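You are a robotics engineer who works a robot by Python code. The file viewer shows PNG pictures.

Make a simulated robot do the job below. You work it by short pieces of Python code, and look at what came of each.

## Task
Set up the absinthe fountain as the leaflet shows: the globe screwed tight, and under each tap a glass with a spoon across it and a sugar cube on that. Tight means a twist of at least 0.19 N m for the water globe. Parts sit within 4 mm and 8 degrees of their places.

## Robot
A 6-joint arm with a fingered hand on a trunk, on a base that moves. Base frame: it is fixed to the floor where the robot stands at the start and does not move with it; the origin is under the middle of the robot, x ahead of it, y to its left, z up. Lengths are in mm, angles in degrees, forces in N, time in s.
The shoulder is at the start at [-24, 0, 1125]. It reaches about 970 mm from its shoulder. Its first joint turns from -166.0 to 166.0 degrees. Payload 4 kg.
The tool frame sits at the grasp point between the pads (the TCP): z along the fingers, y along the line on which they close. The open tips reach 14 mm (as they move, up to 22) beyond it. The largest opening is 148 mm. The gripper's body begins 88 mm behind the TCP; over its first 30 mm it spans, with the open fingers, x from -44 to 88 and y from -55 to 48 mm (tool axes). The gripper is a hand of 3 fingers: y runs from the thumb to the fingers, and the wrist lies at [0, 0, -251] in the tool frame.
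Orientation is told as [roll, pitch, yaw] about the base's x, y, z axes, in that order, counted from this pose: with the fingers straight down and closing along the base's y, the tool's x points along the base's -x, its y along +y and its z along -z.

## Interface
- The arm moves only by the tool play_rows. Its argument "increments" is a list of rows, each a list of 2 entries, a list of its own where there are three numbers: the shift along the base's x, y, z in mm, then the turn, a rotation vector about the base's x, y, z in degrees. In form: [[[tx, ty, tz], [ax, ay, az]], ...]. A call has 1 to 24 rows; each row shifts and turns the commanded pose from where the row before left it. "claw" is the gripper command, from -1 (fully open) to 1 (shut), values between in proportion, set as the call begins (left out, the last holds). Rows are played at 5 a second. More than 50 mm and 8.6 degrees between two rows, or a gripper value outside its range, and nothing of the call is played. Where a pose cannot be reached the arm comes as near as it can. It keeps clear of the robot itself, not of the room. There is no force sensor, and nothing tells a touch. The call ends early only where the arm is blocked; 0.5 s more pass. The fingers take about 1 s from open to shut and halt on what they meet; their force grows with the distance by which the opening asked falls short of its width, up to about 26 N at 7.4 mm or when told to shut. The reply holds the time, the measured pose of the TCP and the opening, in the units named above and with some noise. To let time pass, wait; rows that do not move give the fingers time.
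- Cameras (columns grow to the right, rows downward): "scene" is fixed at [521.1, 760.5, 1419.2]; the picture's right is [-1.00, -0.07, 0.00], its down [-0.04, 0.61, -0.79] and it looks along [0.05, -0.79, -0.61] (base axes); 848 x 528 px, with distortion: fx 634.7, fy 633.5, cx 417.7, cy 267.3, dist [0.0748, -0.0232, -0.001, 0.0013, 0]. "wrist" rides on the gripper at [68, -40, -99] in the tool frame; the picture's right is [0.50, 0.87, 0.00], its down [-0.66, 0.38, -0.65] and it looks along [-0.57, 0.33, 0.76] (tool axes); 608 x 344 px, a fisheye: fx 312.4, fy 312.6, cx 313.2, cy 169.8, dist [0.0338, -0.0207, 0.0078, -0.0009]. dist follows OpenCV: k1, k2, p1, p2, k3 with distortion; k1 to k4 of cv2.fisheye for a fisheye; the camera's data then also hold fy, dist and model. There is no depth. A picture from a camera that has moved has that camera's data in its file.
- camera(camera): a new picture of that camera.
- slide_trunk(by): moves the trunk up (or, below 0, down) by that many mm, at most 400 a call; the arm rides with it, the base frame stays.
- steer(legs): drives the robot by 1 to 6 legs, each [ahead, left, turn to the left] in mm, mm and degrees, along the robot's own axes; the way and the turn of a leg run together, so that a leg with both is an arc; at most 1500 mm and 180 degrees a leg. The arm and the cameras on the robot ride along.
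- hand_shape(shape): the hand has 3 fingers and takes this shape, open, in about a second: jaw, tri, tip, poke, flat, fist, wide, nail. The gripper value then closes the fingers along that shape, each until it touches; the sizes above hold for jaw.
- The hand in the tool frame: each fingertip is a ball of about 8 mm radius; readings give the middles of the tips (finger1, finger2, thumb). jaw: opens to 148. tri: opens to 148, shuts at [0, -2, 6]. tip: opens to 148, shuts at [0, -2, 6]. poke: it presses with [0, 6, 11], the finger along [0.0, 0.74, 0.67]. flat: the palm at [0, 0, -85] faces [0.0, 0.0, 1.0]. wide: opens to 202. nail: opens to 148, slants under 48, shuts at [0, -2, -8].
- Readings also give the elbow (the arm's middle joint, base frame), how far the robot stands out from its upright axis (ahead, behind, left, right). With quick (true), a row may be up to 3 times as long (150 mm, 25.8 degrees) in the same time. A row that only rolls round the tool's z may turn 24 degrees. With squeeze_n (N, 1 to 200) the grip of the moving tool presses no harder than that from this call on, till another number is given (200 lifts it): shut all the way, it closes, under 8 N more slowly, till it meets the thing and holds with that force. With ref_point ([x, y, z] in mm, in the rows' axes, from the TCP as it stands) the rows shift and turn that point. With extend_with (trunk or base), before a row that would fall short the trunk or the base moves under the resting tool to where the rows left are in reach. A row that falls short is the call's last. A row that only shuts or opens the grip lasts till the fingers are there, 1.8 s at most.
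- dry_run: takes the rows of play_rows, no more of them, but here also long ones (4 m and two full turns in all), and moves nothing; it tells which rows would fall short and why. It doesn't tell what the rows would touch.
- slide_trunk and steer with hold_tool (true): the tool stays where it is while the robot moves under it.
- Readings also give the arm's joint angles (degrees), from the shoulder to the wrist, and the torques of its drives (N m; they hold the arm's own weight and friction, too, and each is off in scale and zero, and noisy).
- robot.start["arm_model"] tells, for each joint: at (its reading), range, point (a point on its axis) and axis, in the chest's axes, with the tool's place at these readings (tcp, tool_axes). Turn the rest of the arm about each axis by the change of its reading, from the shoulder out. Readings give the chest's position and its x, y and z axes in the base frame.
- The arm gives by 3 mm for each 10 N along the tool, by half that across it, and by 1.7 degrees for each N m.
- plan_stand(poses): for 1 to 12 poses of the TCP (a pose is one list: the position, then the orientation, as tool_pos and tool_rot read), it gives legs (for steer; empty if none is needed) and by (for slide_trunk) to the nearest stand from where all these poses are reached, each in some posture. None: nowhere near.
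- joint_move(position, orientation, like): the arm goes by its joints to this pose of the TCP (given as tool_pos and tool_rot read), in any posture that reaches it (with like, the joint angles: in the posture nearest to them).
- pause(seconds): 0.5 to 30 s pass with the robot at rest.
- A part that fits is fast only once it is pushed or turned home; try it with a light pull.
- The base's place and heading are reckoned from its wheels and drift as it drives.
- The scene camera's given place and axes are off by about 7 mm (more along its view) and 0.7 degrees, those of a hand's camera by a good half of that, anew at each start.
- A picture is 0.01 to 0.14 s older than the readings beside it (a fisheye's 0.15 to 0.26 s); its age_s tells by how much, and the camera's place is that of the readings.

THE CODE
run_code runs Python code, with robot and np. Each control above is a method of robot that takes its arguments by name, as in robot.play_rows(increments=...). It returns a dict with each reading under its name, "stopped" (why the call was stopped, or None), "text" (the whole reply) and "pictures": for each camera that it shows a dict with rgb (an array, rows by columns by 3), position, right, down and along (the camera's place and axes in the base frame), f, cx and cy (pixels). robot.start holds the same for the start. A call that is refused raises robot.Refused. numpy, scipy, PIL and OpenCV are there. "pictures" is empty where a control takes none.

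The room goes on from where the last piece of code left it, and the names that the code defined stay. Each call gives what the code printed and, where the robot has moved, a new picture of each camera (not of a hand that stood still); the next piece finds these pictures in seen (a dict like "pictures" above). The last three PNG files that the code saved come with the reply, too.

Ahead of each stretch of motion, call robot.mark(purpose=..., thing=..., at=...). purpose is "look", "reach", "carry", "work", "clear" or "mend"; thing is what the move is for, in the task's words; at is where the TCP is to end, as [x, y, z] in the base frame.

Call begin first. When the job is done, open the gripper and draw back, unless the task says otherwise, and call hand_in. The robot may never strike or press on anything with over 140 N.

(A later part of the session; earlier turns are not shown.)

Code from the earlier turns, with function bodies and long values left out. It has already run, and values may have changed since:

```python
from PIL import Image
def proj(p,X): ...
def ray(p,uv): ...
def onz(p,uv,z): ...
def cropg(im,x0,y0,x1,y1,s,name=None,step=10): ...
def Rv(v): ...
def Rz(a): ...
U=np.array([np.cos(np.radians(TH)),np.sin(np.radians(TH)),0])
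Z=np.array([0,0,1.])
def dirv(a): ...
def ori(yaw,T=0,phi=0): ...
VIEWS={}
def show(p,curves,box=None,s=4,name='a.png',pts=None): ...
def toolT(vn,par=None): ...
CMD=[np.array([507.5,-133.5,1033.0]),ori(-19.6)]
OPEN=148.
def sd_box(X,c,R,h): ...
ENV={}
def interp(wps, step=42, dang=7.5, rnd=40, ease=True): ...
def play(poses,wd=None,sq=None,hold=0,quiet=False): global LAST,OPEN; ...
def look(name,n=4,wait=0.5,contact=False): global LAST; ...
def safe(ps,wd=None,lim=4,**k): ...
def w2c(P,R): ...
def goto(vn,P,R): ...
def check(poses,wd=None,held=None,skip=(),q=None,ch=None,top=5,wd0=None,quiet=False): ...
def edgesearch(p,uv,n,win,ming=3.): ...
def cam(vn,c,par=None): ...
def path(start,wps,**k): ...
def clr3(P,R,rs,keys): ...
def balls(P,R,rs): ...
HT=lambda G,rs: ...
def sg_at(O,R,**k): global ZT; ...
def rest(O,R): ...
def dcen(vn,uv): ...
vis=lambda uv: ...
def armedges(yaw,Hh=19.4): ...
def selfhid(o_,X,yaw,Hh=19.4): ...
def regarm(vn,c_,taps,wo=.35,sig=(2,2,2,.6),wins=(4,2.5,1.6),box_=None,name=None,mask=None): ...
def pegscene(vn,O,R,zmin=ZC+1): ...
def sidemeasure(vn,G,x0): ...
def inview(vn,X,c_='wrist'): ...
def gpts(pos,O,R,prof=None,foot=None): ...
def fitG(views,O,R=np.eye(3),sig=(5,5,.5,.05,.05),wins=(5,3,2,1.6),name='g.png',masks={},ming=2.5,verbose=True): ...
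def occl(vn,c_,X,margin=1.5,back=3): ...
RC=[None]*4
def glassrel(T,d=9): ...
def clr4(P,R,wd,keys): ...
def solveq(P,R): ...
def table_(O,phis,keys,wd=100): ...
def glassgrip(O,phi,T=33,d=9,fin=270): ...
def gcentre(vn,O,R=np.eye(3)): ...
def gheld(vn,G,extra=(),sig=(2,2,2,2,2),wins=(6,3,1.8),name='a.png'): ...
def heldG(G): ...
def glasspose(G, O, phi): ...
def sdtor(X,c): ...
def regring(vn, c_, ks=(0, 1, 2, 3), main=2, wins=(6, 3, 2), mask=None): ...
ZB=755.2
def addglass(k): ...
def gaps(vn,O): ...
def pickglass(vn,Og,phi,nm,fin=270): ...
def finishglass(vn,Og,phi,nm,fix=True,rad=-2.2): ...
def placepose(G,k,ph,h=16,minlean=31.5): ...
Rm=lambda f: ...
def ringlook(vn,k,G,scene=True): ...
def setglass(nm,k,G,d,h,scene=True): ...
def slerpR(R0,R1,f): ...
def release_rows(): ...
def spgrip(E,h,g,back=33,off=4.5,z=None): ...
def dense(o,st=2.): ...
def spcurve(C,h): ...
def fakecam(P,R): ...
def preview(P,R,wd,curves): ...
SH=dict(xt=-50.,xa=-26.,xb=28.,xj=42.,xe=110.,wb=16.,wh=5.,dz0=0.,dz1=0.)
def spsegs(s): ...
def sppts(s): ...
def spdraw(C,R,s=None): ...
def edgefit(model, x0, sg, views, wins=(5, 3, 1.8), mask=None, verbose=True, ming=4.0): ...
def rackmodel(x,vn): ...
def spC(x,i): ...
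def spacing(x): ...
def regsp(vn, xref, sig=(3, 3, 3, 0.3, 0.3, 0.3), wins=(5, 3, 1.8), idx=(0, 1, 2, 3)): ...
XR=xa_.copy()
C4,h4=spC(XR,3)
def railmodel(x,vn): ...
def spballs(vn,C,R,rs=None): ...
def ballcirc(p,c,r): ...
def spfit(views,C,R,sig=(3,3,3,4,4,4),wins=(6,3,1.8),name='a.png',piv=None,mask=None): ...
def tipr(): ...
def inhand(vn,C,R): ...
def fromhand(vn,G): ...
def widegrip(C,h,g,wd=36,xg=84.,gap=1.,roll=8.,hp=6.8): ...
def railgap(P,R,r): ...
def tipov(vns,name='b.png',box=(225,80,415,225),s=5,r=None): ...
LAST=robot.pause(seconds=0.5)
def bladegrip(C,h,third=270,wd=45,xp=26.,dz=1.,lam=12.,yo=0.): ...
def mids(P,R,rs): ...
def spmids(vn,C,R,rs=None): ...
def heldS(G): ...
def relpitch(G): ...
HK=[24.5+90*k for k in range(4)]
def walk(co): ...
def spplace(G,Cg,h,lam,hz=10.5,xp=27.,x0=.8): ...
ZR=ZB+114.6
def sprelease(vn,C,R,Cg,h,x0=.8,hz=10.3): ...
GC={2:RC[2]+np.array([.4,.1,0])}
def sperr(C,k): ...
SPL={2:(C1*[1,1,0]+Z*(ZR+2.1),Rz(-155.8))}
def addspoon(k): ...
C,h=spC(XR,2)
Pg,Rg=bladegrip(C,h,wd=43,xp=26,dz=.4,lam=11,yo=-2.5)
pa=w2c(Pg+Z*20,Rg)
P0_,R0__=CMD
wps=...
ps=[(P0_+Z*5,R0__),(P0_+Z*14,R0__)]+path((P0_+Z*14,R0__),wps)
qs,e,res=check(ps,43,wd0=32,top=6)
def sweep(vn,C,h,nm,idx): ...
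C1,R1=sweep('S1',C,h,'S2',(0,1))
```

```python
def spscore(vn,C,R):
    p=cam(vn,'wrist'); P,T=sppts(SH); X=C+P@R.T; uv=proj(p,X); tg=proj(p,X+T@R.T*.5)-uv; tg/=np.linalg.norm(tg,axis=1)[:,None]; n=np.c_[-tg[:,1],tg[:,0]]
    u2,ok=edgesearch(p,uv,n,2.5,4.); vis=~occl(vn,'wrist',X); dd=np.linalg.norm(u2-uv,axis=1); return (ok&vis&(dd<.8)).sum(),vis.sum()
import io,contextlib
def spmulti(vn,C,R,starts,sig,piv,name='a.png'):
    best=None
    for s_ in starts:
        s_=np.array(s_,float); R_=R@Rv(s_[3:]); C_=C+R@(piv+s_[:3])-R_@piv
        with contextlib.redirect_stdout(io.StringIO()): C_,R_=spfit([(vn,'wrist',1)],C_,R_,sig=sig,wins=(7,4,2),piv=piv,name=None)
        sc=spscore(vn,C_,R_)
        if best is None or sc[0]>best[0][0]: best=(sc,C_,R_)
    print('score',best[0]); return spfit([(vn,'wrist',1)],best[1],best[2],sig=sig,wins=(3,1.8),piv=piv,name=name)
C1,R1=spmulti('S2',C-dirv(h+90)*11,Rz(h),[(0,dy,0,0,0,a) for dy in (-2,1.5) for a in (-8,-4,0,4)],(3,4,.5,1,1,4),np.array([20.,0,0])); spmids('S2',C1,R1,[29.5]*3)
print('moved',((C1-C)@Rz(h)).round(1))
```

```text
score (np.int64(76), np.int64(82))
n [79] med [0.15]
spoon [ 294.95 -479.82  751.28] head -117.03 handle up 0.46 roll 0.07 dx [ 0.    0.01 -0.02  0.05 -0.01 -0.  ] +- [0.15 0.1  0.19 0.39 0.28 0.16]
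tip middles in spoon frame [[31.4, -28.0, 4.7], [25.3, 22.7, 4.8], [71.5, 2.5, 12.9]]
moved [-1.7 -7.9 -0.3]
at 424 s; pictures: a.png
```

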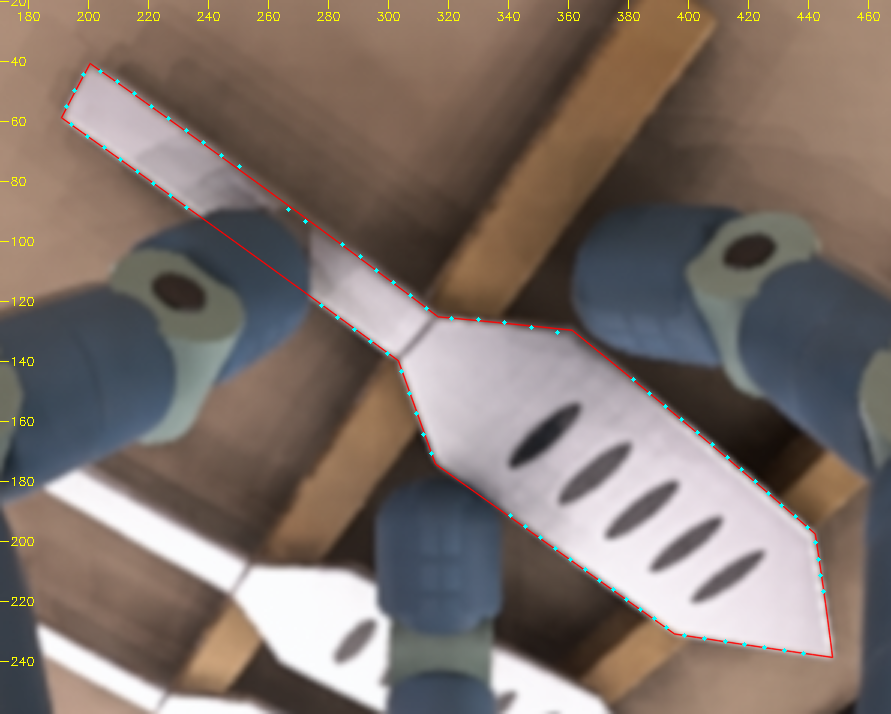

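```python
def bladedown(vn,C1,R1,nm,idx,xp=25.5,steps=((-1,3.5),(0,1.6),(0,.3)),lam=11):
    h1=np.degrees(np.arctan2(R1[1,0],R1[0,0])); C1=C1*[1,1,0]+Z*751.45
    Pg,Rg=bladegrip(C1,h1,wd=43,xp=xp,dz=.3,lam=lam); print('rack frame',((mids(Pg,Rg,[29.5]*3)-C4)@np.c_[dirv(250.1),dirv(340.1),Z]).round(1).tolist())
    ps=[goto(vn,*bladegrip(C1,h1,wd=43,xp=xp,dz=dz,lam=lam,yo=yo)) for yo,dz in steps]
    robot.mark(purpose='reach',thing='spoon',at=[float(v) for v in ps[-1][0]])
    play(ps); look(nm,n=10,wait=0)
    if len(idx): regsp(nm,XR,idx=idx)
    C2,R2=spmulti(nm,C1,Rz(h1),[(0,0,0,0,a,0) for a in (0,3)],(3,3,2,3,4,3),np.array([47.,0,0])); spmids(nm,C2,R2,[29.5]*3); return C2,R2
C2,R2=bladedown('S2',C1,R1,'S3',(0,1))
```

```text
rack frame [[20.7, 13.7, 0.1], [27.0, 64.4, 0.1], [67.0, 33.6, 8.6]]
t 424.9 pos [278.0, -514.3, 759.0] err [2.06 0.8  1.03] [ 0.23 -0.27 -0.2 ] w 42.7 q [41.8, 50.3, 0.0, 99.3, -11.9, 19.0, -112.9] 
   tq [1.76, -21.13, -0.53, -5.29, -0.08, -0.07, -0.14] tips [[25.6, 14.2, 6.7], [-26.0, 14.0, 6.5], [-0.7, -29.5, 5.6]]
S3 P [ 278.02 -514.93  759.26] read-Pm [-0.06  0.65 -0.13] Pm-cmd-b [ 0.12 -0.06 -0.44] rot-cmd [ 0.28 -0.29 -0.18] w 42.7
n [114] med [0.11]
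S3 view off [-1.36 -1.15  1.51  0.02  0.08 -0.12] +- [0.42 0.35 0.54 0.14 0.16 0.18]
score (np.int64(60), np.int64(64))
n [63] med [0.15]
spoon [ 293.41 -479.34  754.  ] head -115.5 handle up -2.77 roll -0.65 dx [ 0.04 -0.01  0.02 -0.11  0.08  0.05] +- [0.17 0.18 0.29 0.54 0.34 0.21]
tip middles in spoon frame [[25.7, -25.0, -0.9], [26.9, 26.0, -0.3], [69.3, -0.7, 9.8]]
at 425 s; pictures: scene, wrist, a.png
```

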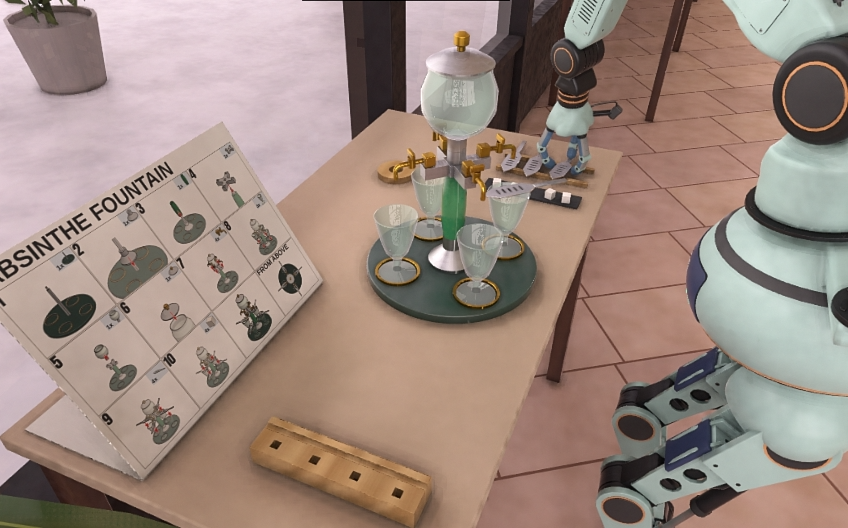

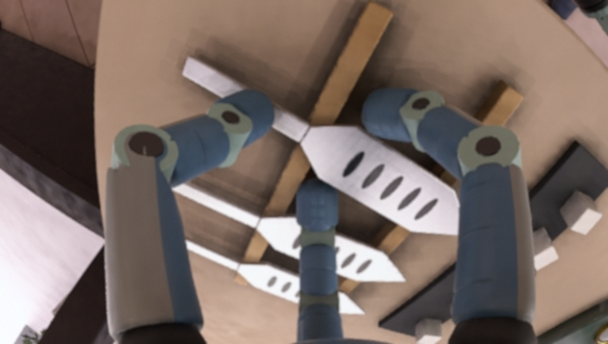

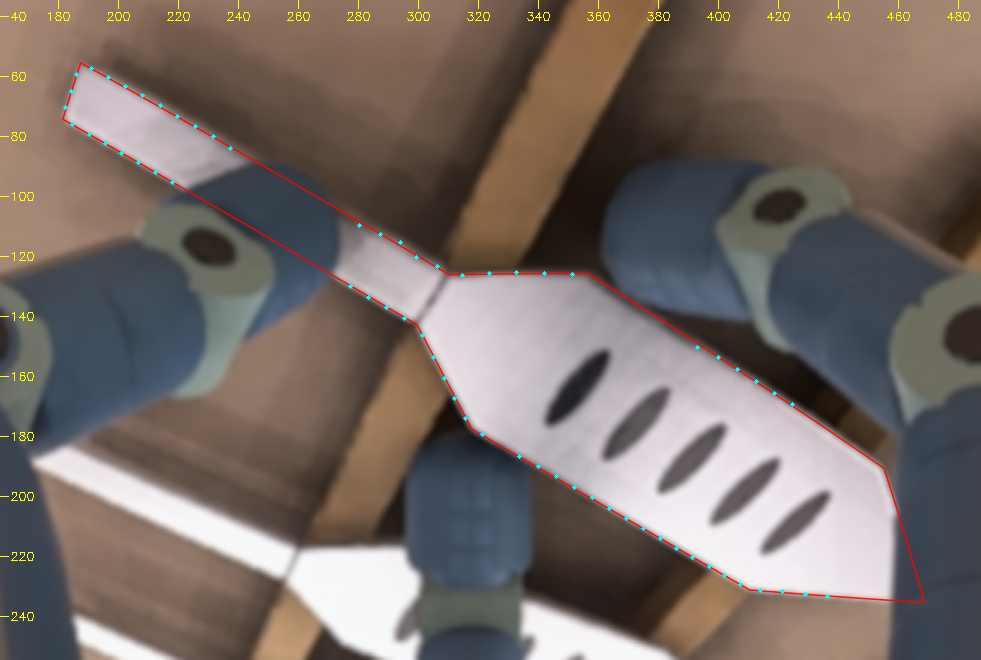

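```python
PV=np.array([27.,0,0])
def bladepick(vn,C2,R2,nm,idx,wd=34.5,sq=3):
    G=inhand(vn,C2,R2); P0_,R0__=CMD
    play([],wd=wd,sq=sq,hold=1,quiet=True); play([],hold=1,quiet=True)
    robot.mark(purpose='carry',thing='spoon',at=[float(v) for v in P0_+Z*18])
    play([(P0_+Z*z,R0__) for z in (2,6,12,18)]); look(nm,n=8,wait=0)
    if len(idx): regsp(nm,XR,idx=idx)
    C1,R1=spmulti(nm,*fromhand(nm,G),[(dx,0,0,0,a,0) for a in (0,3,6) for dx in (1,3.5)],(3,3,3,5,6,3),PV); print(tipr(),LAST['fingertips']); spmids(nm,C1,R1)
    return inhand(nm,C1,R1)
Gs=bladepick('S3',C2,R2,'S4',(0,1)); print(relpitch(Gs))
```

```text
t 427.5 pos [278.2, -515.0, 778.2] err [2.26 0.1  2.23] [ 0.23 -0.27 -0.2 ] w 34.9 q [42.0, 48.0, 0.0, 100.2, -11.0, 20.3, -114.1] 
   tq [1.88, -20.89, -0.56, -5.8, 0.05, 0.08, -0.18] tips [[21.3, 10.7, 5.2], [-22.0, 12.4, 5.4], [-0.2, -21.9, 5.2]]
S4 P [ 277.12 -515.42  777.55] read-Pm [1.42 0.64 0.66] Pm-cmd-b [-1.16 -0.74 -0.04] rot-cmd [ 0.25 -0.33 -0.2 ] w 34.9
n [103] med [0.1]
S4 view off [-0.6  -0.54 -0.17  0.01  0.09  0.05] +- [0.37 0.38 0.58 0.15 0.17 0.18]
score (np.int64(50), np.int64(60))
n [59] med [0.12]
spoon [ 293.77 -481.95  776.43] head -116.07 handle up -9.9 roll -5.72 dx [ 0.04  0.11 -0.02 -0.55  0.02 -0.07] +- [0.2  0.27 0.35 0.62 0.33 0.25]
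[23.84 25.25 21.9 ] [[21.3, 10.7, 5.2], [-22.0, 12.4, 5.4], [-0.2, -21.9, 5.2]]
tip middles in spoon frame [[28.2, -22.0, -3.6], [27.2, 21.2, 0.1], [59.0, -2.2, 10.1]]
20.79304959176319
at 427 s; pictures: scene, wrist, a.png
```

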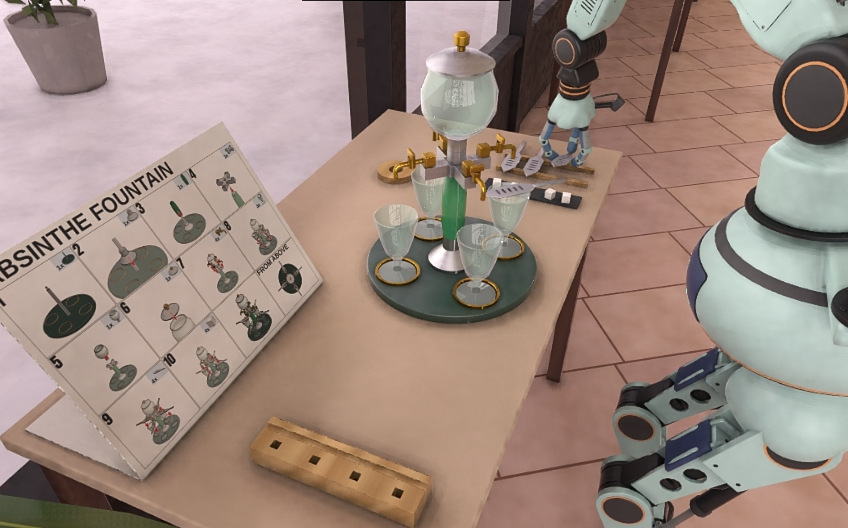

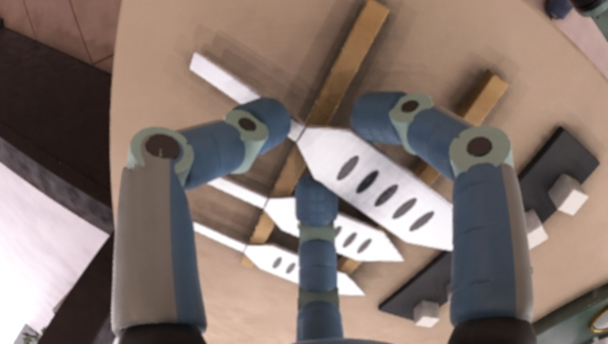

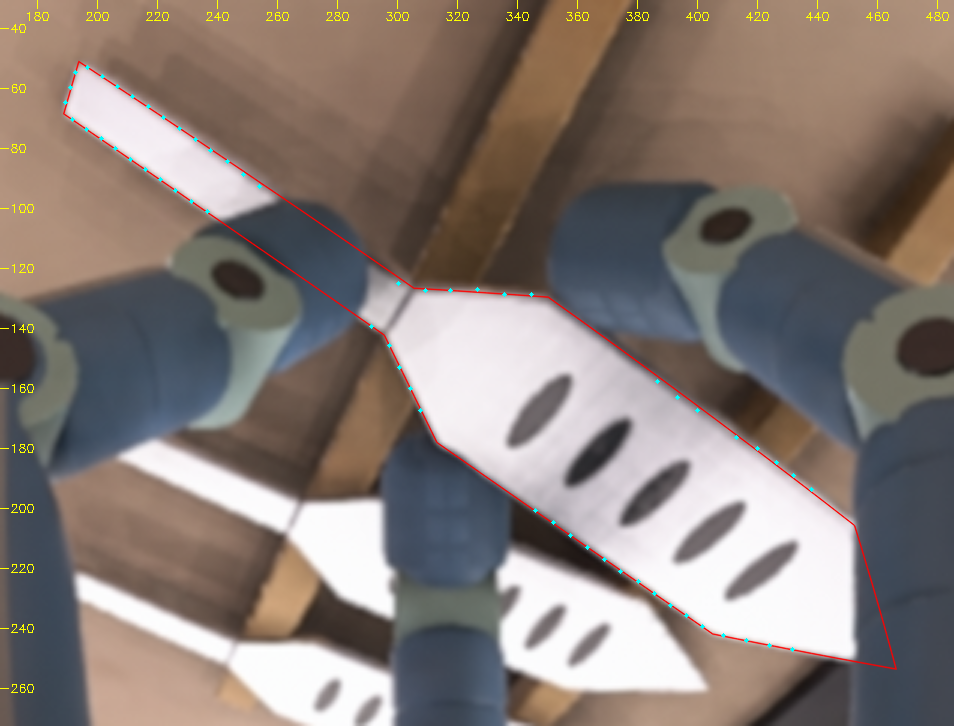

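```python
def spover(vn,k,G):
    regring(vn,'wrist',main=k); regring(vn,'scene',main=k)
    C1,R1=spmulti(vn,*fromhand(vn,G),[(0,0,0,r_,a,0) for a in (-3,1) for r_ in (-8,0,8)],(2,2,3,6,6,3),PV); print(tipr(),LAST['fingertips']); spmids(vn,C1,R1)
    O_,_=fitG([(vn,'wrist',1)],RC[k]*[1,1,0]+Z*(ZB+.5),sig=(1.5,1.5,.3,.05,.05),wins=(3,1.8),name='b.png'); print('glass off',O_-RC[k])
    GC[k]=RC[k]+(O_-RC[k])*[.5,.5,0]; return C1,R1
HS=heldS(Gs); k=3
def unroll(G):
    # the same hold without its roll, for planning
    r_=np.degrees(np.arcsin((ori(90,0,0)@G[1])[2,1])); return (G[0],G[1]@Rv(np.array([-r_/np.cos(np.radians(relpitch(G))),0,0.])))
P_,R_=spplace(unroll(Gs),RC[k],HK[k],3,hz=22,x0=-1.5); pp=w2c(P_,R_); print(pp[0],np.degrees(np.arccos(-R_[2,2])))
P0_,R0__=CMD
wps=[(P0_+Z*45+U*15,slerpR(R0__,pp[1],.1)),(np.array([470,-425,885]),slerpR(R0__,pp[1],.65)),(pp[0]+dirv(280)*60+Z*5,slerpR(R0__,pp[1],.97)),pp]
ps=interp(wps,step=36)
qs=safe(ps,36,held=HS,wd0=36,top=6,lim=3); print(qs[::3].round(0))
robot.mark(purpose='carry',thing='spoon',at=[float(v) for v in pp[0]])
play(ps); look('S5',n=8,wait=0)
C1,R1=spover('S5',k,Gs)
```

```text
[ 574.07 -268.68  894.26] 3.0000002163625306
n 15 ikerr 0.3 qend [   5.   37.    0.   91.   -2.   42. -137.] maxdq [3. 3. 0. 5. 3. 3. 5.] min|J6| 20.0
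  clear [('g3', (9.0, 14, 11)), ('crossB', (11.3, 14, 95)), ('t3', (11.7, 14, 229)), ('spoons', (20.3, 0, 140)), ('table', (33.4, 0, 140)), ('lid', (34.5, 14, 597))]
[[  42.   48.    0.  100.  -11.   20. -114.]
 [  38.   42.    0.  100.   -7.   27. -125.]
 [  29.   39.    0.   96.   -4.   34. -132.]
 [  21.   38.    0.   90.   -2.   41. -138.]
 [  12.   40.    0.   83.   -1.   46. -140.]
 [   5.   37.    0.   91.   -2.   42. -137.]]
t 431.0 pos [577.1, -270.3, 892.8] err [ 3.03 -1.62 -1.46] [ 0.26  0.16 -0.19] w 34.6 q [5.5, 37.6, 0.0, 90.0, -1.6, 42.8, -137.6] 
   tq [0.23, -20.97, -0.41, -6.88, 0.02, 0.12, -0.13] tips [[22.0, 11.3, 6.0], [-21.3, 13.5, 5.8], [-0.3, -24.9, 6.4]]
S5 P [ 576.48 -269.63  894.03] read-Pm [ 0.44 -0.17 -0.44] Pm-cmd-b [ 0.59 -1.65 -2.62] rot-cmd [ 0.29  0.18 -0.16] w 34.6
S5 wrist ring off [-0.52 -2.15 -0.53] +- [0.16 0.21 0.6 ] 38 115 0.21
S5 scene ring off [ 0.49  1.34 -0.07] +- [0.4  0.54 0.29] 34 220 0.17
score (np.int64(10), np.int64(67))
n [17] med [0.25]
spoon [ 562.4  -235.3   895.96] head -68.01 handle up -14.46 roll -6.63 dx [ 0.39 -0.07  0.28 -1.5   0.76  0.88] +- [0.35 1.12 1.56 1.17 1.12 0.92]
[24.73 25.22 24.9 ] [[22.0, 11.3, 6.0], [-21.3, 13.5, 5.8], [-0.3, -24.9, 6.4]]
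tip middles in spoon frame [[28.5, -22.9, -4.7], [25.1, 20.1, -0.3], [62.6, -1.0, 8.1]]
glass [ 559.38 -229.8   755.65] tilt [-0.01  0.01] dx [-0.63  0.54 -0.05 -0.01  0.01] +- [0.17 0.22 0.29 0.05 0.05] n [89] med [0.65]
glass off [-0.64  0.54  1.65]
at 431 s; pictures: scene, wrist, a.png, b.png
```

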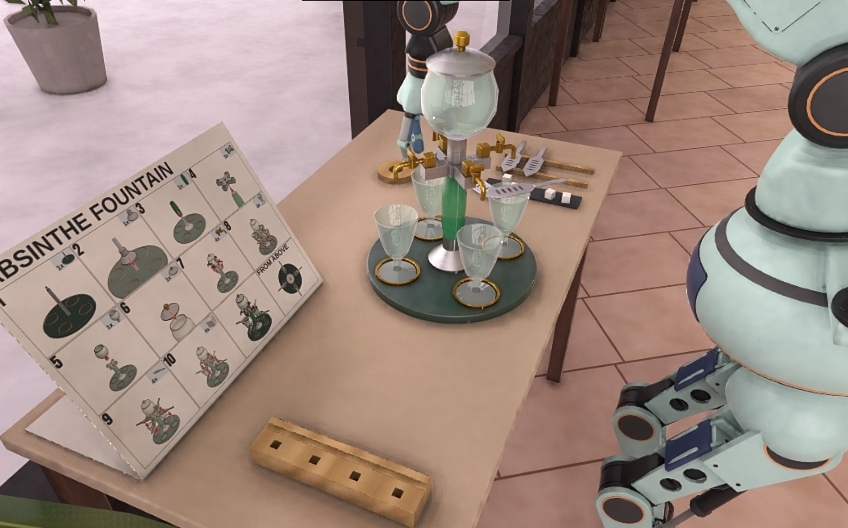

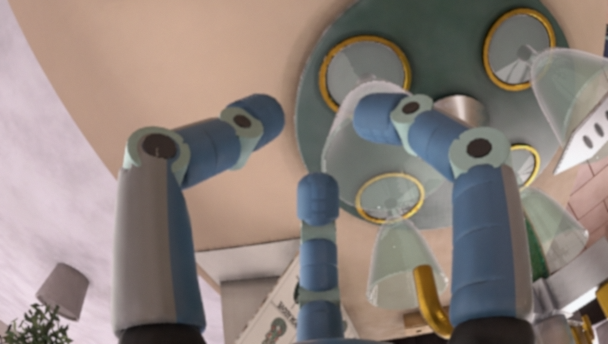

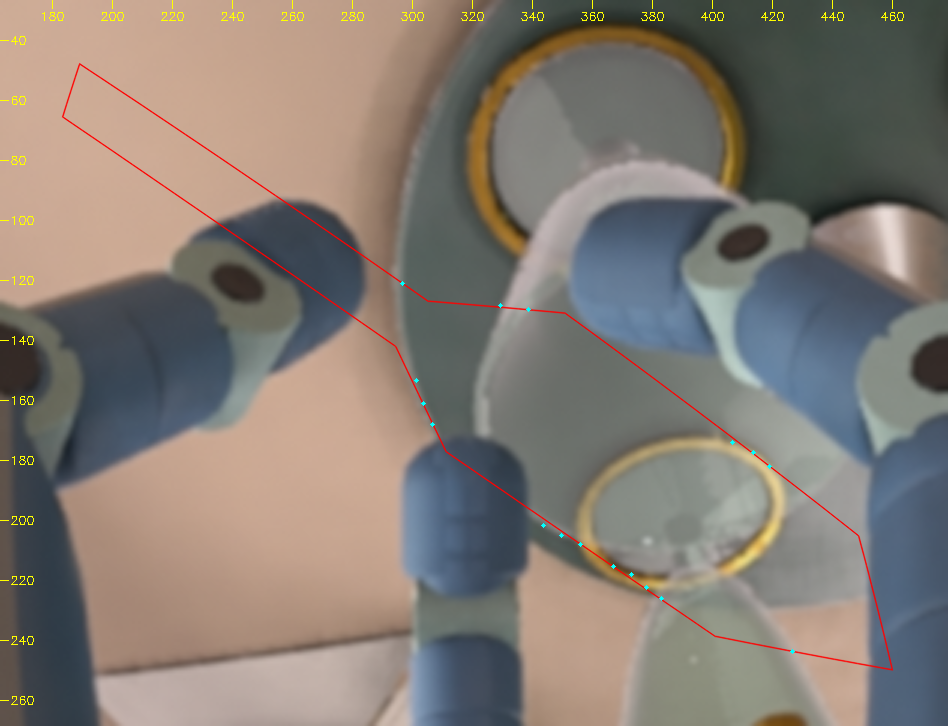

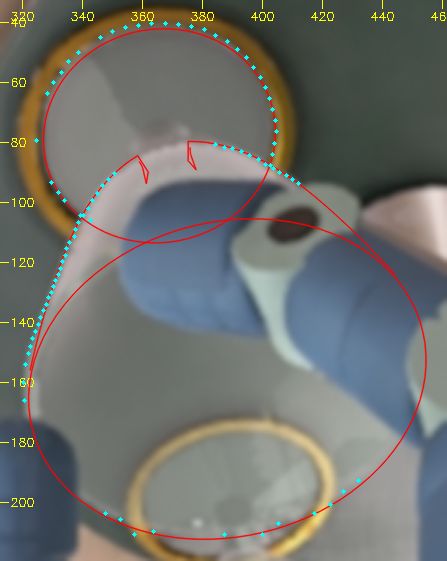

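```python
a=VIEWS['S5']['scene']['f32']; b=VIEWS['R30']['scene']['f32']; c_=VIEWS['S4']['scene']['f32']
dd=np.minimum(np.abs(a-b).max(2),np.abs(a-c_).max(2))
im=np.clip(dd*5,0,255).astype(np.uint8)
Image.fromarray(im).resize((1272,792)).save('b.png')
cropg(VIEWS['S5']['scene']['rgb'],370,100,630,250,6,'a.png');
```

```text
at 431 s; pictures: b.png, a.png
```

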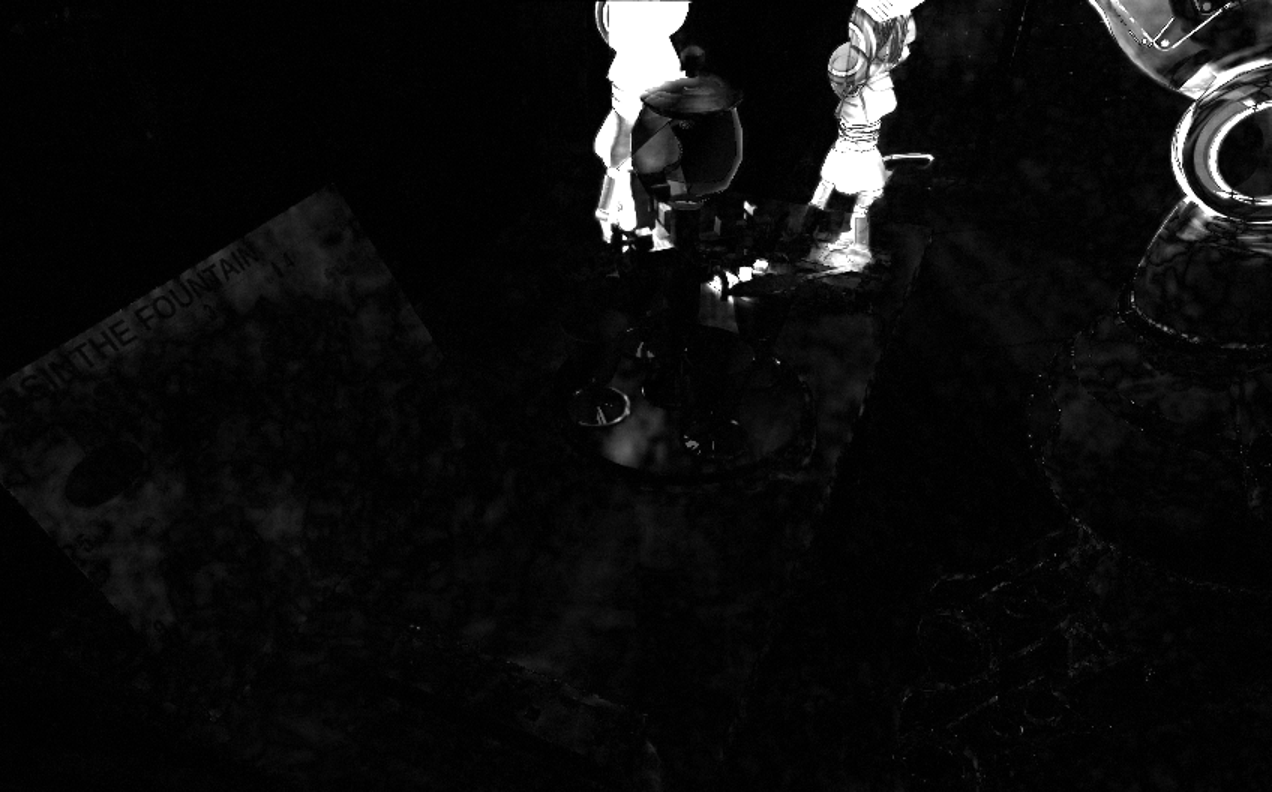

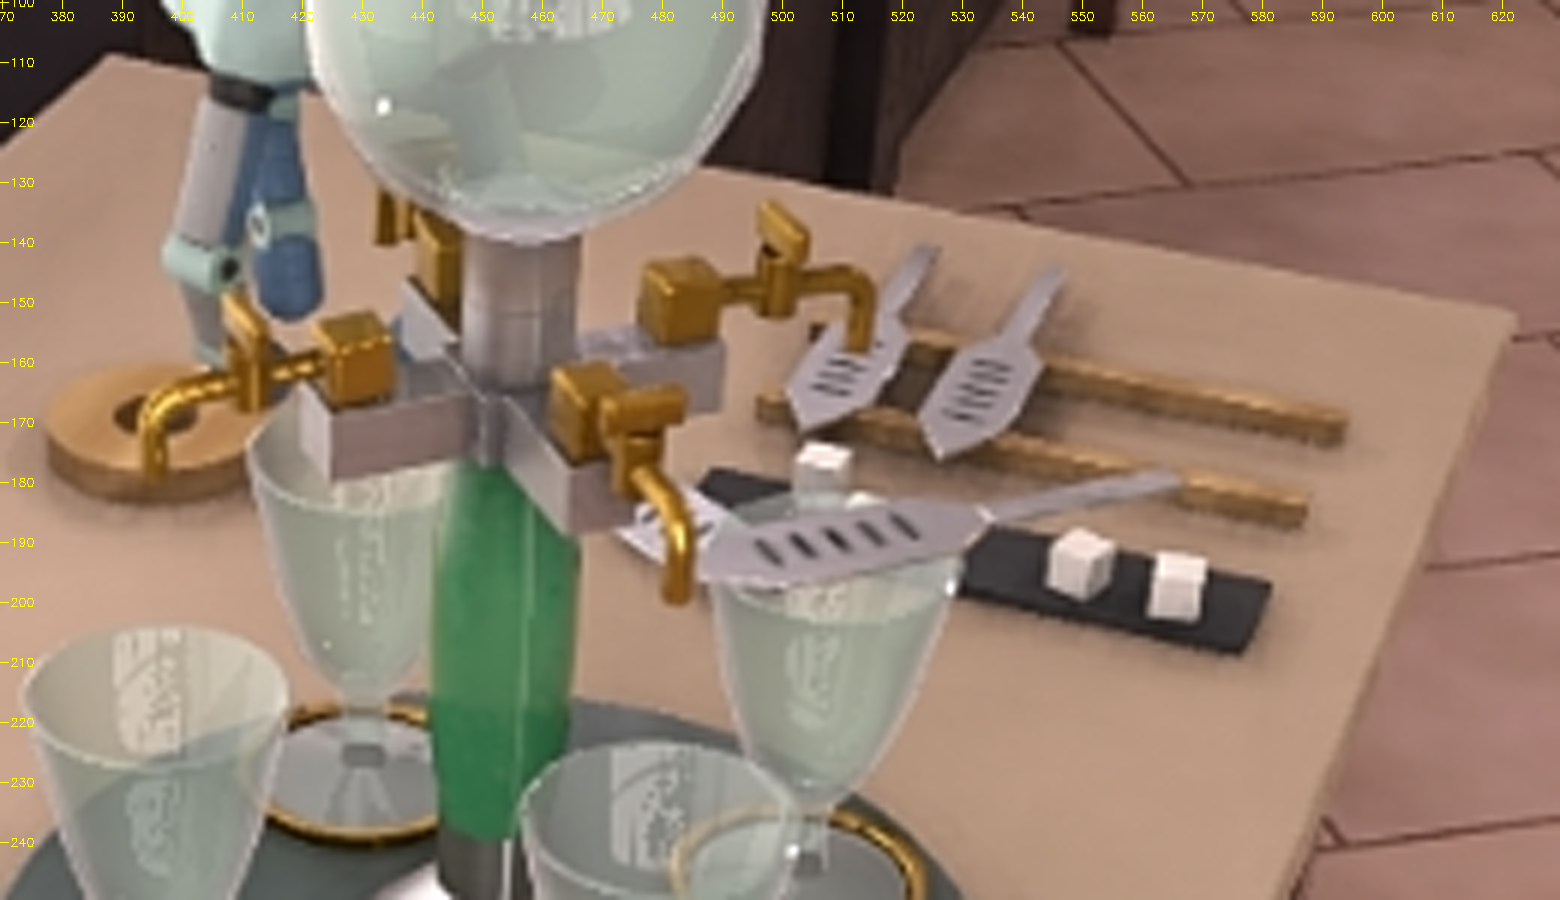

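```python
ps_=cam('S5','scene'); print(onz(ps_,np.array([473.,188]),742),onz(ps_,np.array([485.,180]),742),onz(ps_,np.array([506.5,176]),756))
P0_,R0__=CMD
tg=w2c(np.array([425.,-450,850]),ori(20))
ps=interp([(P0_+dirv(280)*55+Z*4,slerpR(R0__,tg[1],.4)),tg],step=40)
qs=safe(ps,90,wd0=35,top=5,lim=3)
robot.mark(purpose='mend',thing='spoon',at=[float(v) for v in tg[0]])
play(ps,wd=90); look('S6',n=10)
cropg(cam('S6','wrist')['rgb'],150,0,500,260,4,'a.png');
```

```text
[ 476.93 -409.35  742.  ] [ 451.18 -444.7   742.  ] [ 407.13 -439.61  756.  ]
n 8 ikerr 0.2 qend [  30.   43.    0.   90.    6.   41. -164.] maxdq [4. 2. 0. 5. 1. 3. 4.] min|J6| 41.0
  clear [('g3', (15.1, 0, 23)), ('t3', (28.8, 0, 42)), ('lid', (49.5, 0, 75)), ('globe', (53.3, 0, 75)), ('crossB', (65.1, 0, 42))]
t 433.1 pos [423.5, -452.1, 850.4] err [ 0.27 -0.75  2.  ] [ 0.51 -0.24 -0.42] w 89.4 q [30.6, 43.4, 0.0, 89.3, 6.5, 41.3, -164.5] 
   tq [1.16, -20.99, -0.35, -6.65, 0.01, 0.12, -0.03] tips [[45.8, 27.5, 6.2], [-44.6, 26.5, 5.1], [-0.5, -53.0, 6.6]]
S6 P [ 424.33 -452.19  849.96] read-Pm [-0.15  0.74  0.55] Pm-cmd-b [-1.28 -1.49 -0.05] rot-cmd [ 0.53 -0.06 -0.44] w 89.4
at 434 s; pictures: scene, wrist, a.png
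```

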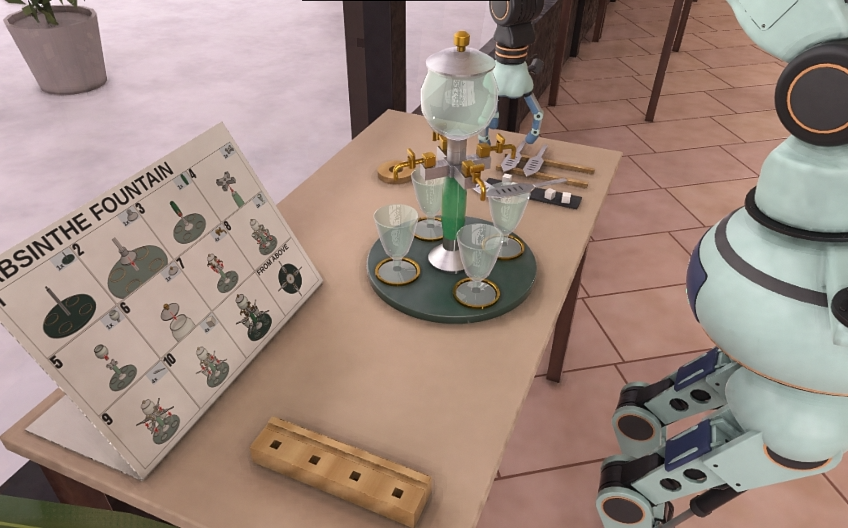

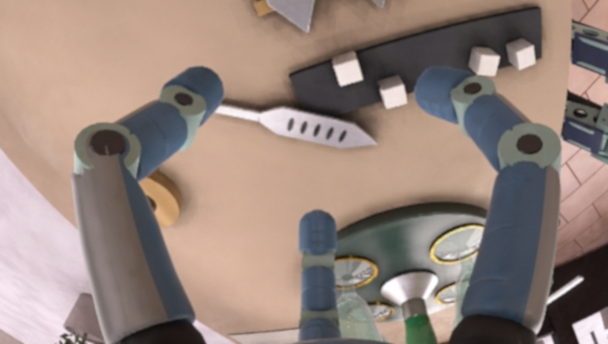

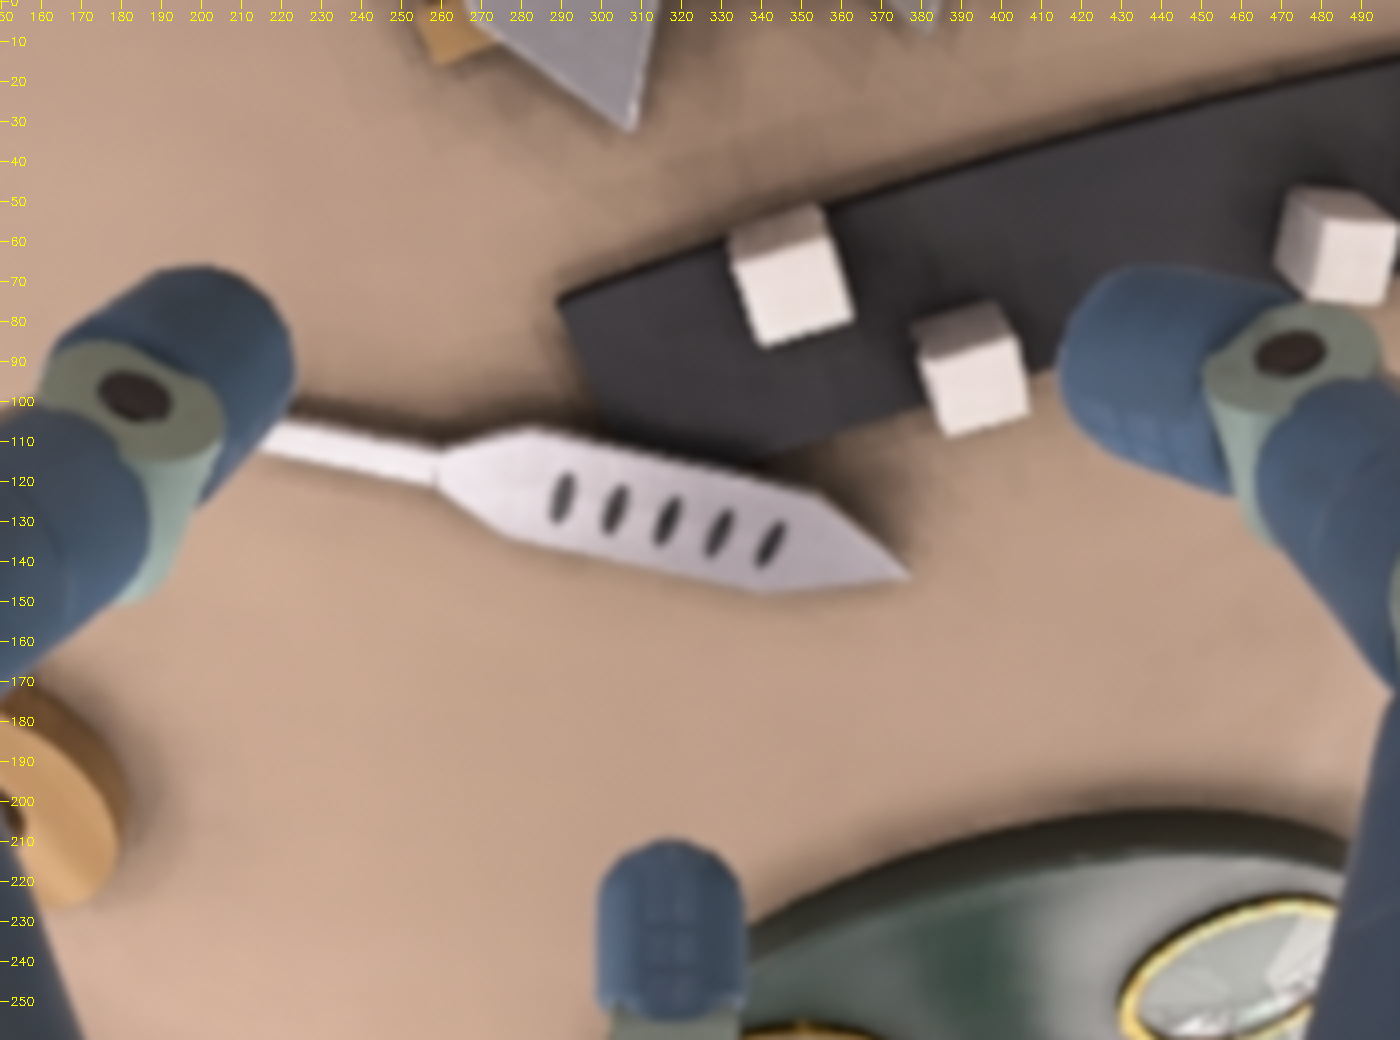

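```python
p=cam('S6','wrist'); T_=onz(p,np.array([378.,144]),744); J_=onz(p,np.array([259.,117]),744); hd=np.degrees(np.arctan2(*(J_-T_)[1::-1])); print(T_,J_,hd,np.linalg.norm(J_-T_))
C1,R1=spmulti('S6',T_+dirv(hd)*50,Rz(hd),[(0,0,0,r_,0,0) for r_ in (-8,0,8)],(4,4,4,10,5,3),np.zeros(3))
print([(q,(C1+R1@q).round(1)) for q in ([-50,0,0],[-23,16,0],[-23,-16,0],[32,16,0],[32,-16,0],[110,0,0])])
# tray: top face outline
TC=np.array([362.,-402.,0])
def traymodel(x,vn):
    cx,cy,a,hx,hy,z=x; R=Rz(a); c=np.array([cx,cy,z]); Ps=[];Ts=[]
    cs=[np.array(q,float) for q in ((hx,hy,0),(-hx,hy,0),(-hx,-hy,0),(hx,-hy,0),(hx,hy,0))]
    for (a_,b_),n in zip(zip(cs[:-1],cs[1:]),(40,8,40,8)):
        Ps.append(c+(a_+(b_-a_)*np.linspace(.04,.96,n)[:,None])@R.T); Ts.append(np.tile(R@(b_-a_)/np.linalg.norm(b_-a_),(n,1)))
    return np.vstack(Ps),np.vstack(Ts)
for uv in ((289.5,75),(541,7),(541,58)): print(onz(p,np.array(uv,float),743.4))
```

```text
[ 430.67 -360.99  744.  ] [ 486.19 -443.83  744.  ] -56.173002498462246 99.72803347828248
score (np.int64(77), np.int64(78))
n [76] med [0.1]
spoon [ 457.65 -405.44  747.11] head -54.86 handle up -1.67 roll -16.92 dx [ 0.09 -0.4   0.34 -0.14  0.02  0.03] +- [0.32 1.15 1.01 0.52 0.94 1.15]
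[([-50, 0, 0], array([ 428.9, -364.6,  748.6])), ([-23, 16, 0], array([ 456.9, -377.7,  743.1])), ([-23, -16, 0], array([ 432. , -395.6,  752.4])), ([32, 16, 0], array([ 488.5, -422.7,  741.5])), ([32, -16, 0], array([ 463.6, -440.5,  750.8])), ([110, 0, 0], array([ 520.9, -495.3,  743.9]))]
[ 444.74 -453.74  743.4 ]
[ 257.77 -385.27  743.4 ]
[ 273.36 -344.44  743.4 ]
at 434 s; pictures: a.png
```

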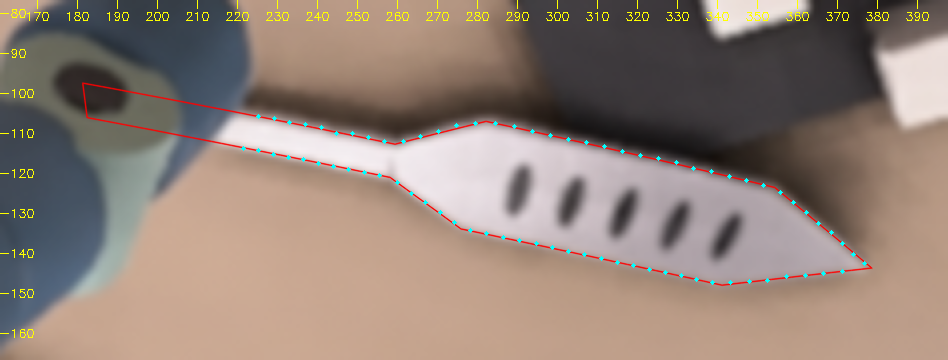

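```python
regsp('S6',XR,idx=(0,1),sig=(1.5,1.5,1,.1,.1,.1))
xt,sd,uvs=edgefit(traymodel,[359,-399,-19.9,99.5,21.8,744],[4,4,1.5,4,3,1],[('S6','wrist',1),('S2','wrist',1),('R30','wrist',.5),('S1','wrist',1),('R22','wrist',1)],wins=(5,3,1.8)); print(xt,sd)
robot.mark(purpose='mend',thing='spoon',at=[float(v) for v in CMD[0]])
LAST=robot.hand_shape(shape='nail'); print(LAST['text'][:700])
play([],wd=44,sq=5,hold=1); look('S7',n=8,wait=0.6)
p=cam('S7','wrist'); g=np.clip((p['f32']/255)**.6*255,0,255).astype(np.uint8); cropg(g,180,60,460,260,5,'a.png'); print(LAST['fingertips'])
```

```text
n [16] med [0.07]
S6 view off [-0.62 -1.25  0.08 -0.01  0.01 -0.  ] +- [0.23 0.29 0.74 0.1  0.1  0.1 ]
n [61, 44, 46, 50, 32] med [0.35, 0.28, 1.1, 0.1, 0.25]
[ 361.98 -399.59  -20.13  102.79   24.59  740.45] [0.21 0.14 0.05 0.18 0.1  0.16]
clock: 434.5
tool_pos: [423.9, -451.9, 850.5]
tool_rot: [0.4, -0.3, 19.5]
width: 141.3
shape: nail
fingertips: [[69.5, 40.9, 6.2], [-69.2, 41.0, 5.9], [0.3, -79.7, 5.6]]
joint angles: [30.6, 43.3, 0.0, 89.3, 6.4, 41.3, -164.4]
joint torques: [1.33, -21.37, -0.35, -6.51, -0.04, 0.11, -0.16]
elbow: [272.6, -249.8, 1337.2]
trunk travel left (down, up): [-275.0, 42.0]
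robot x, y, heading: [83.2, -25.8, -19.9]
stands out: [525.0, 278.0, 357.0, 389.0]
chest position: [34.9, -10.7, 1129.2]
chest axes: [[0.9334, -0.3336, -0.1322], [0.3365, 0.9417, 0.0], [0.1245, -0.0445, 0.9912]]
t 437.2 pos [423.9, -451.9, 850.5] err [ 0.67 -0.55  2.1 ] [ 0.48 -0.15 -0.42] w 46.0 q [30.6, 43.3, 0.0, 89.3, 6.4, 41.3, -164.4] 
   tq [1.16, -21.12, -0.59, -6.52, 0.02, 0.05, -0.09] tips [[25.1, 15.1, -7.9], [-24.9, 15.0, -8.6], [0.3, -30.4, -8.3]]
S7 P [ 424.37 -452.15  849.96] read-Pm [-0.1   0.69  0.56] Pm-cmd-b [-1.24 -1.44 -0.06] rot-cmd [ 0.53 -0.06 -0.44] w 43.1
[[26.0, 15.1, -7.9], [-25.9, 15.0, -8.2], [-0.4, -29.6, -8.0]]
at 438 s; pictures: scene, wrist, a.png
```

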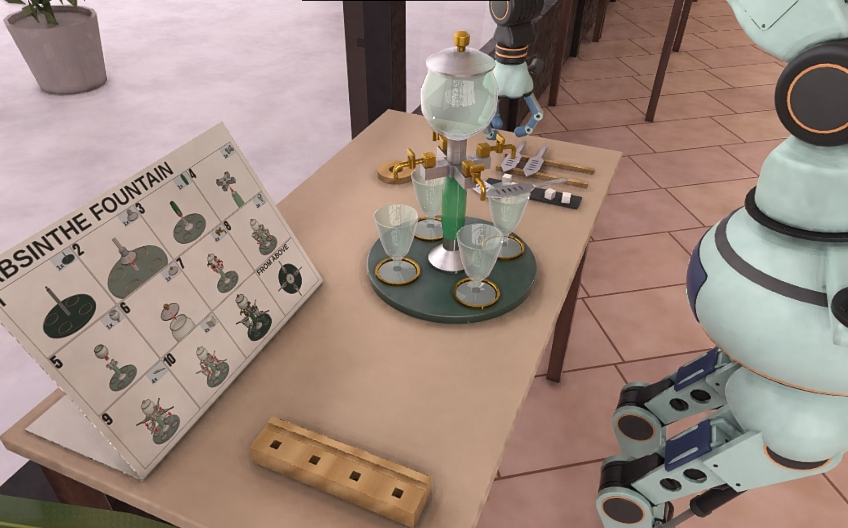

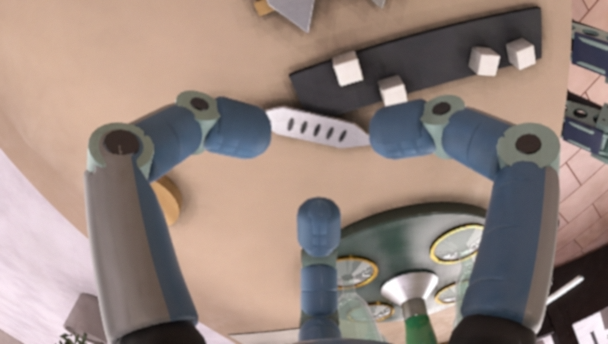

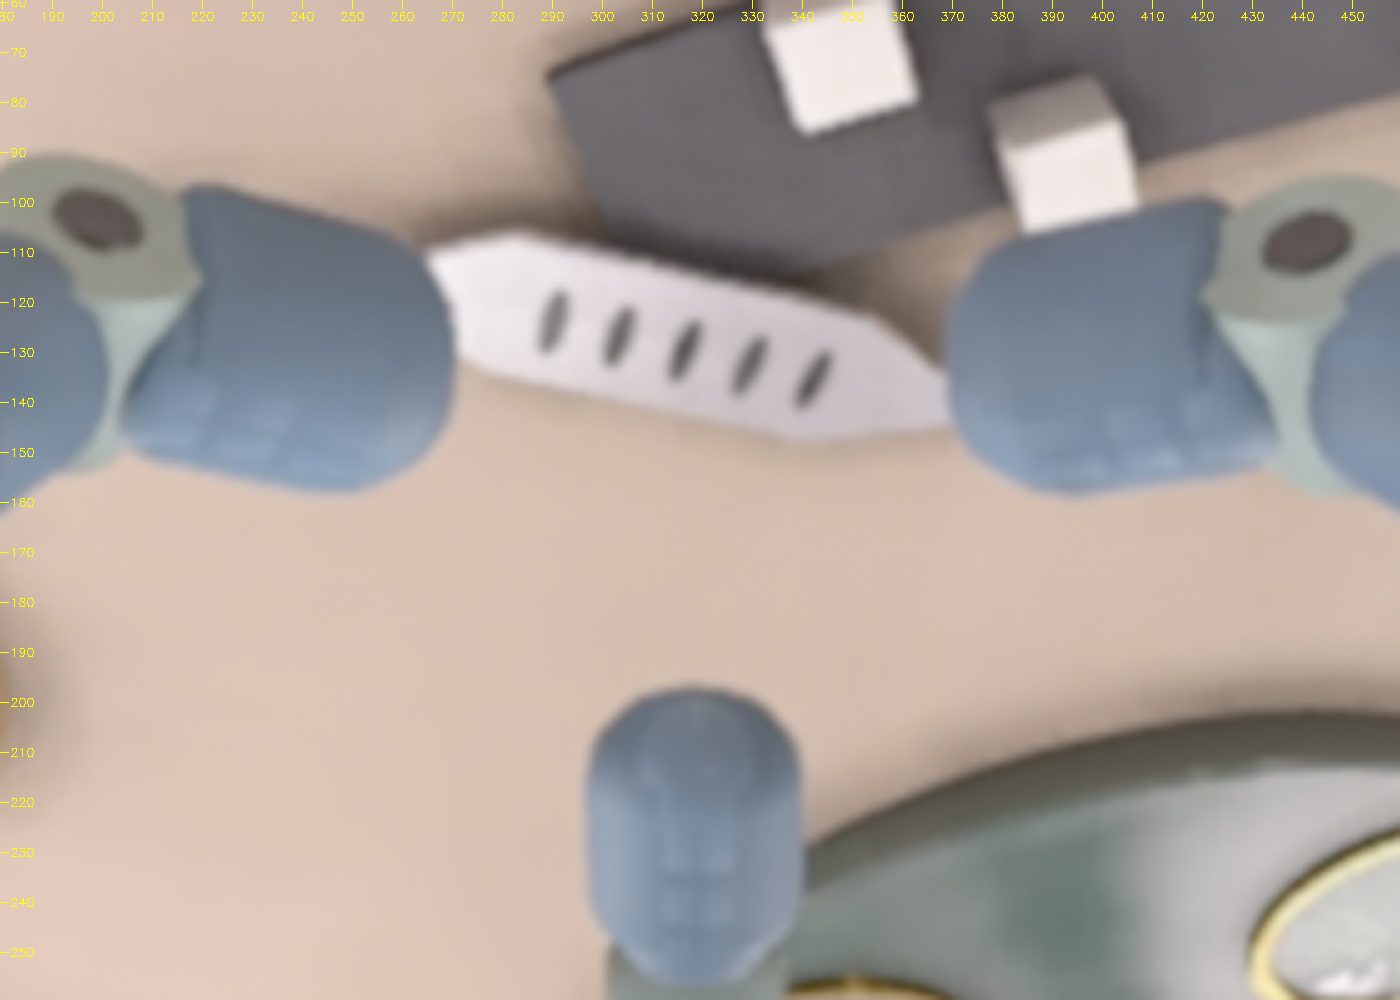

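```python
p=cam('S7','scene'); P,R=toolT('S7'); tp=np.array(LAST['fingertips'])@R.T+P
show(p,[ballcirc(p,t,8) for t in tp],(485,90,560,150),16,'a.png')
p=cam('S7','wrist'); p=dict(p); p['rgb']=np.clip((p['f32']/255)**.7*255,0,255).astype(np.uint8)
show(p,[ballcirc(p,t,8) for t in tp],(80,70,570,344),3,'b.png')
# knuckle positions from the wrist picture, each in its finger's plane
def inplane(p,uv,P,R,a,off):
    n=R@dirv(a+90); v=ray(p,np.array(uv,float))[0]; s=np.sign((p['position']-P)@n); t=((P+n*s*off-p['position'])@n)/(v@n); q=R.T@(p['position']+v*t-P); return (q@dirv(a)).round(1),q[2].round(1)
print('thumb',inplane(p,(199,103.5),P,R,270,11),inplane(p,(121,143),P,R,270,11),'f1',inplane(p,(441,108),P,R,30,11),inplane(p,(529,145),P,R,30,11))
```

```text
thumb (np.float64(50.3), np.float64(-17.0)) (np.float64(62.9), np.float64(-46.0)) f1 (np.float64(49.6), np.float64(-19.6)) (np.float64(64.2), np.float64(-48.4))
at 438 s; pictures: a.png, b.png
```

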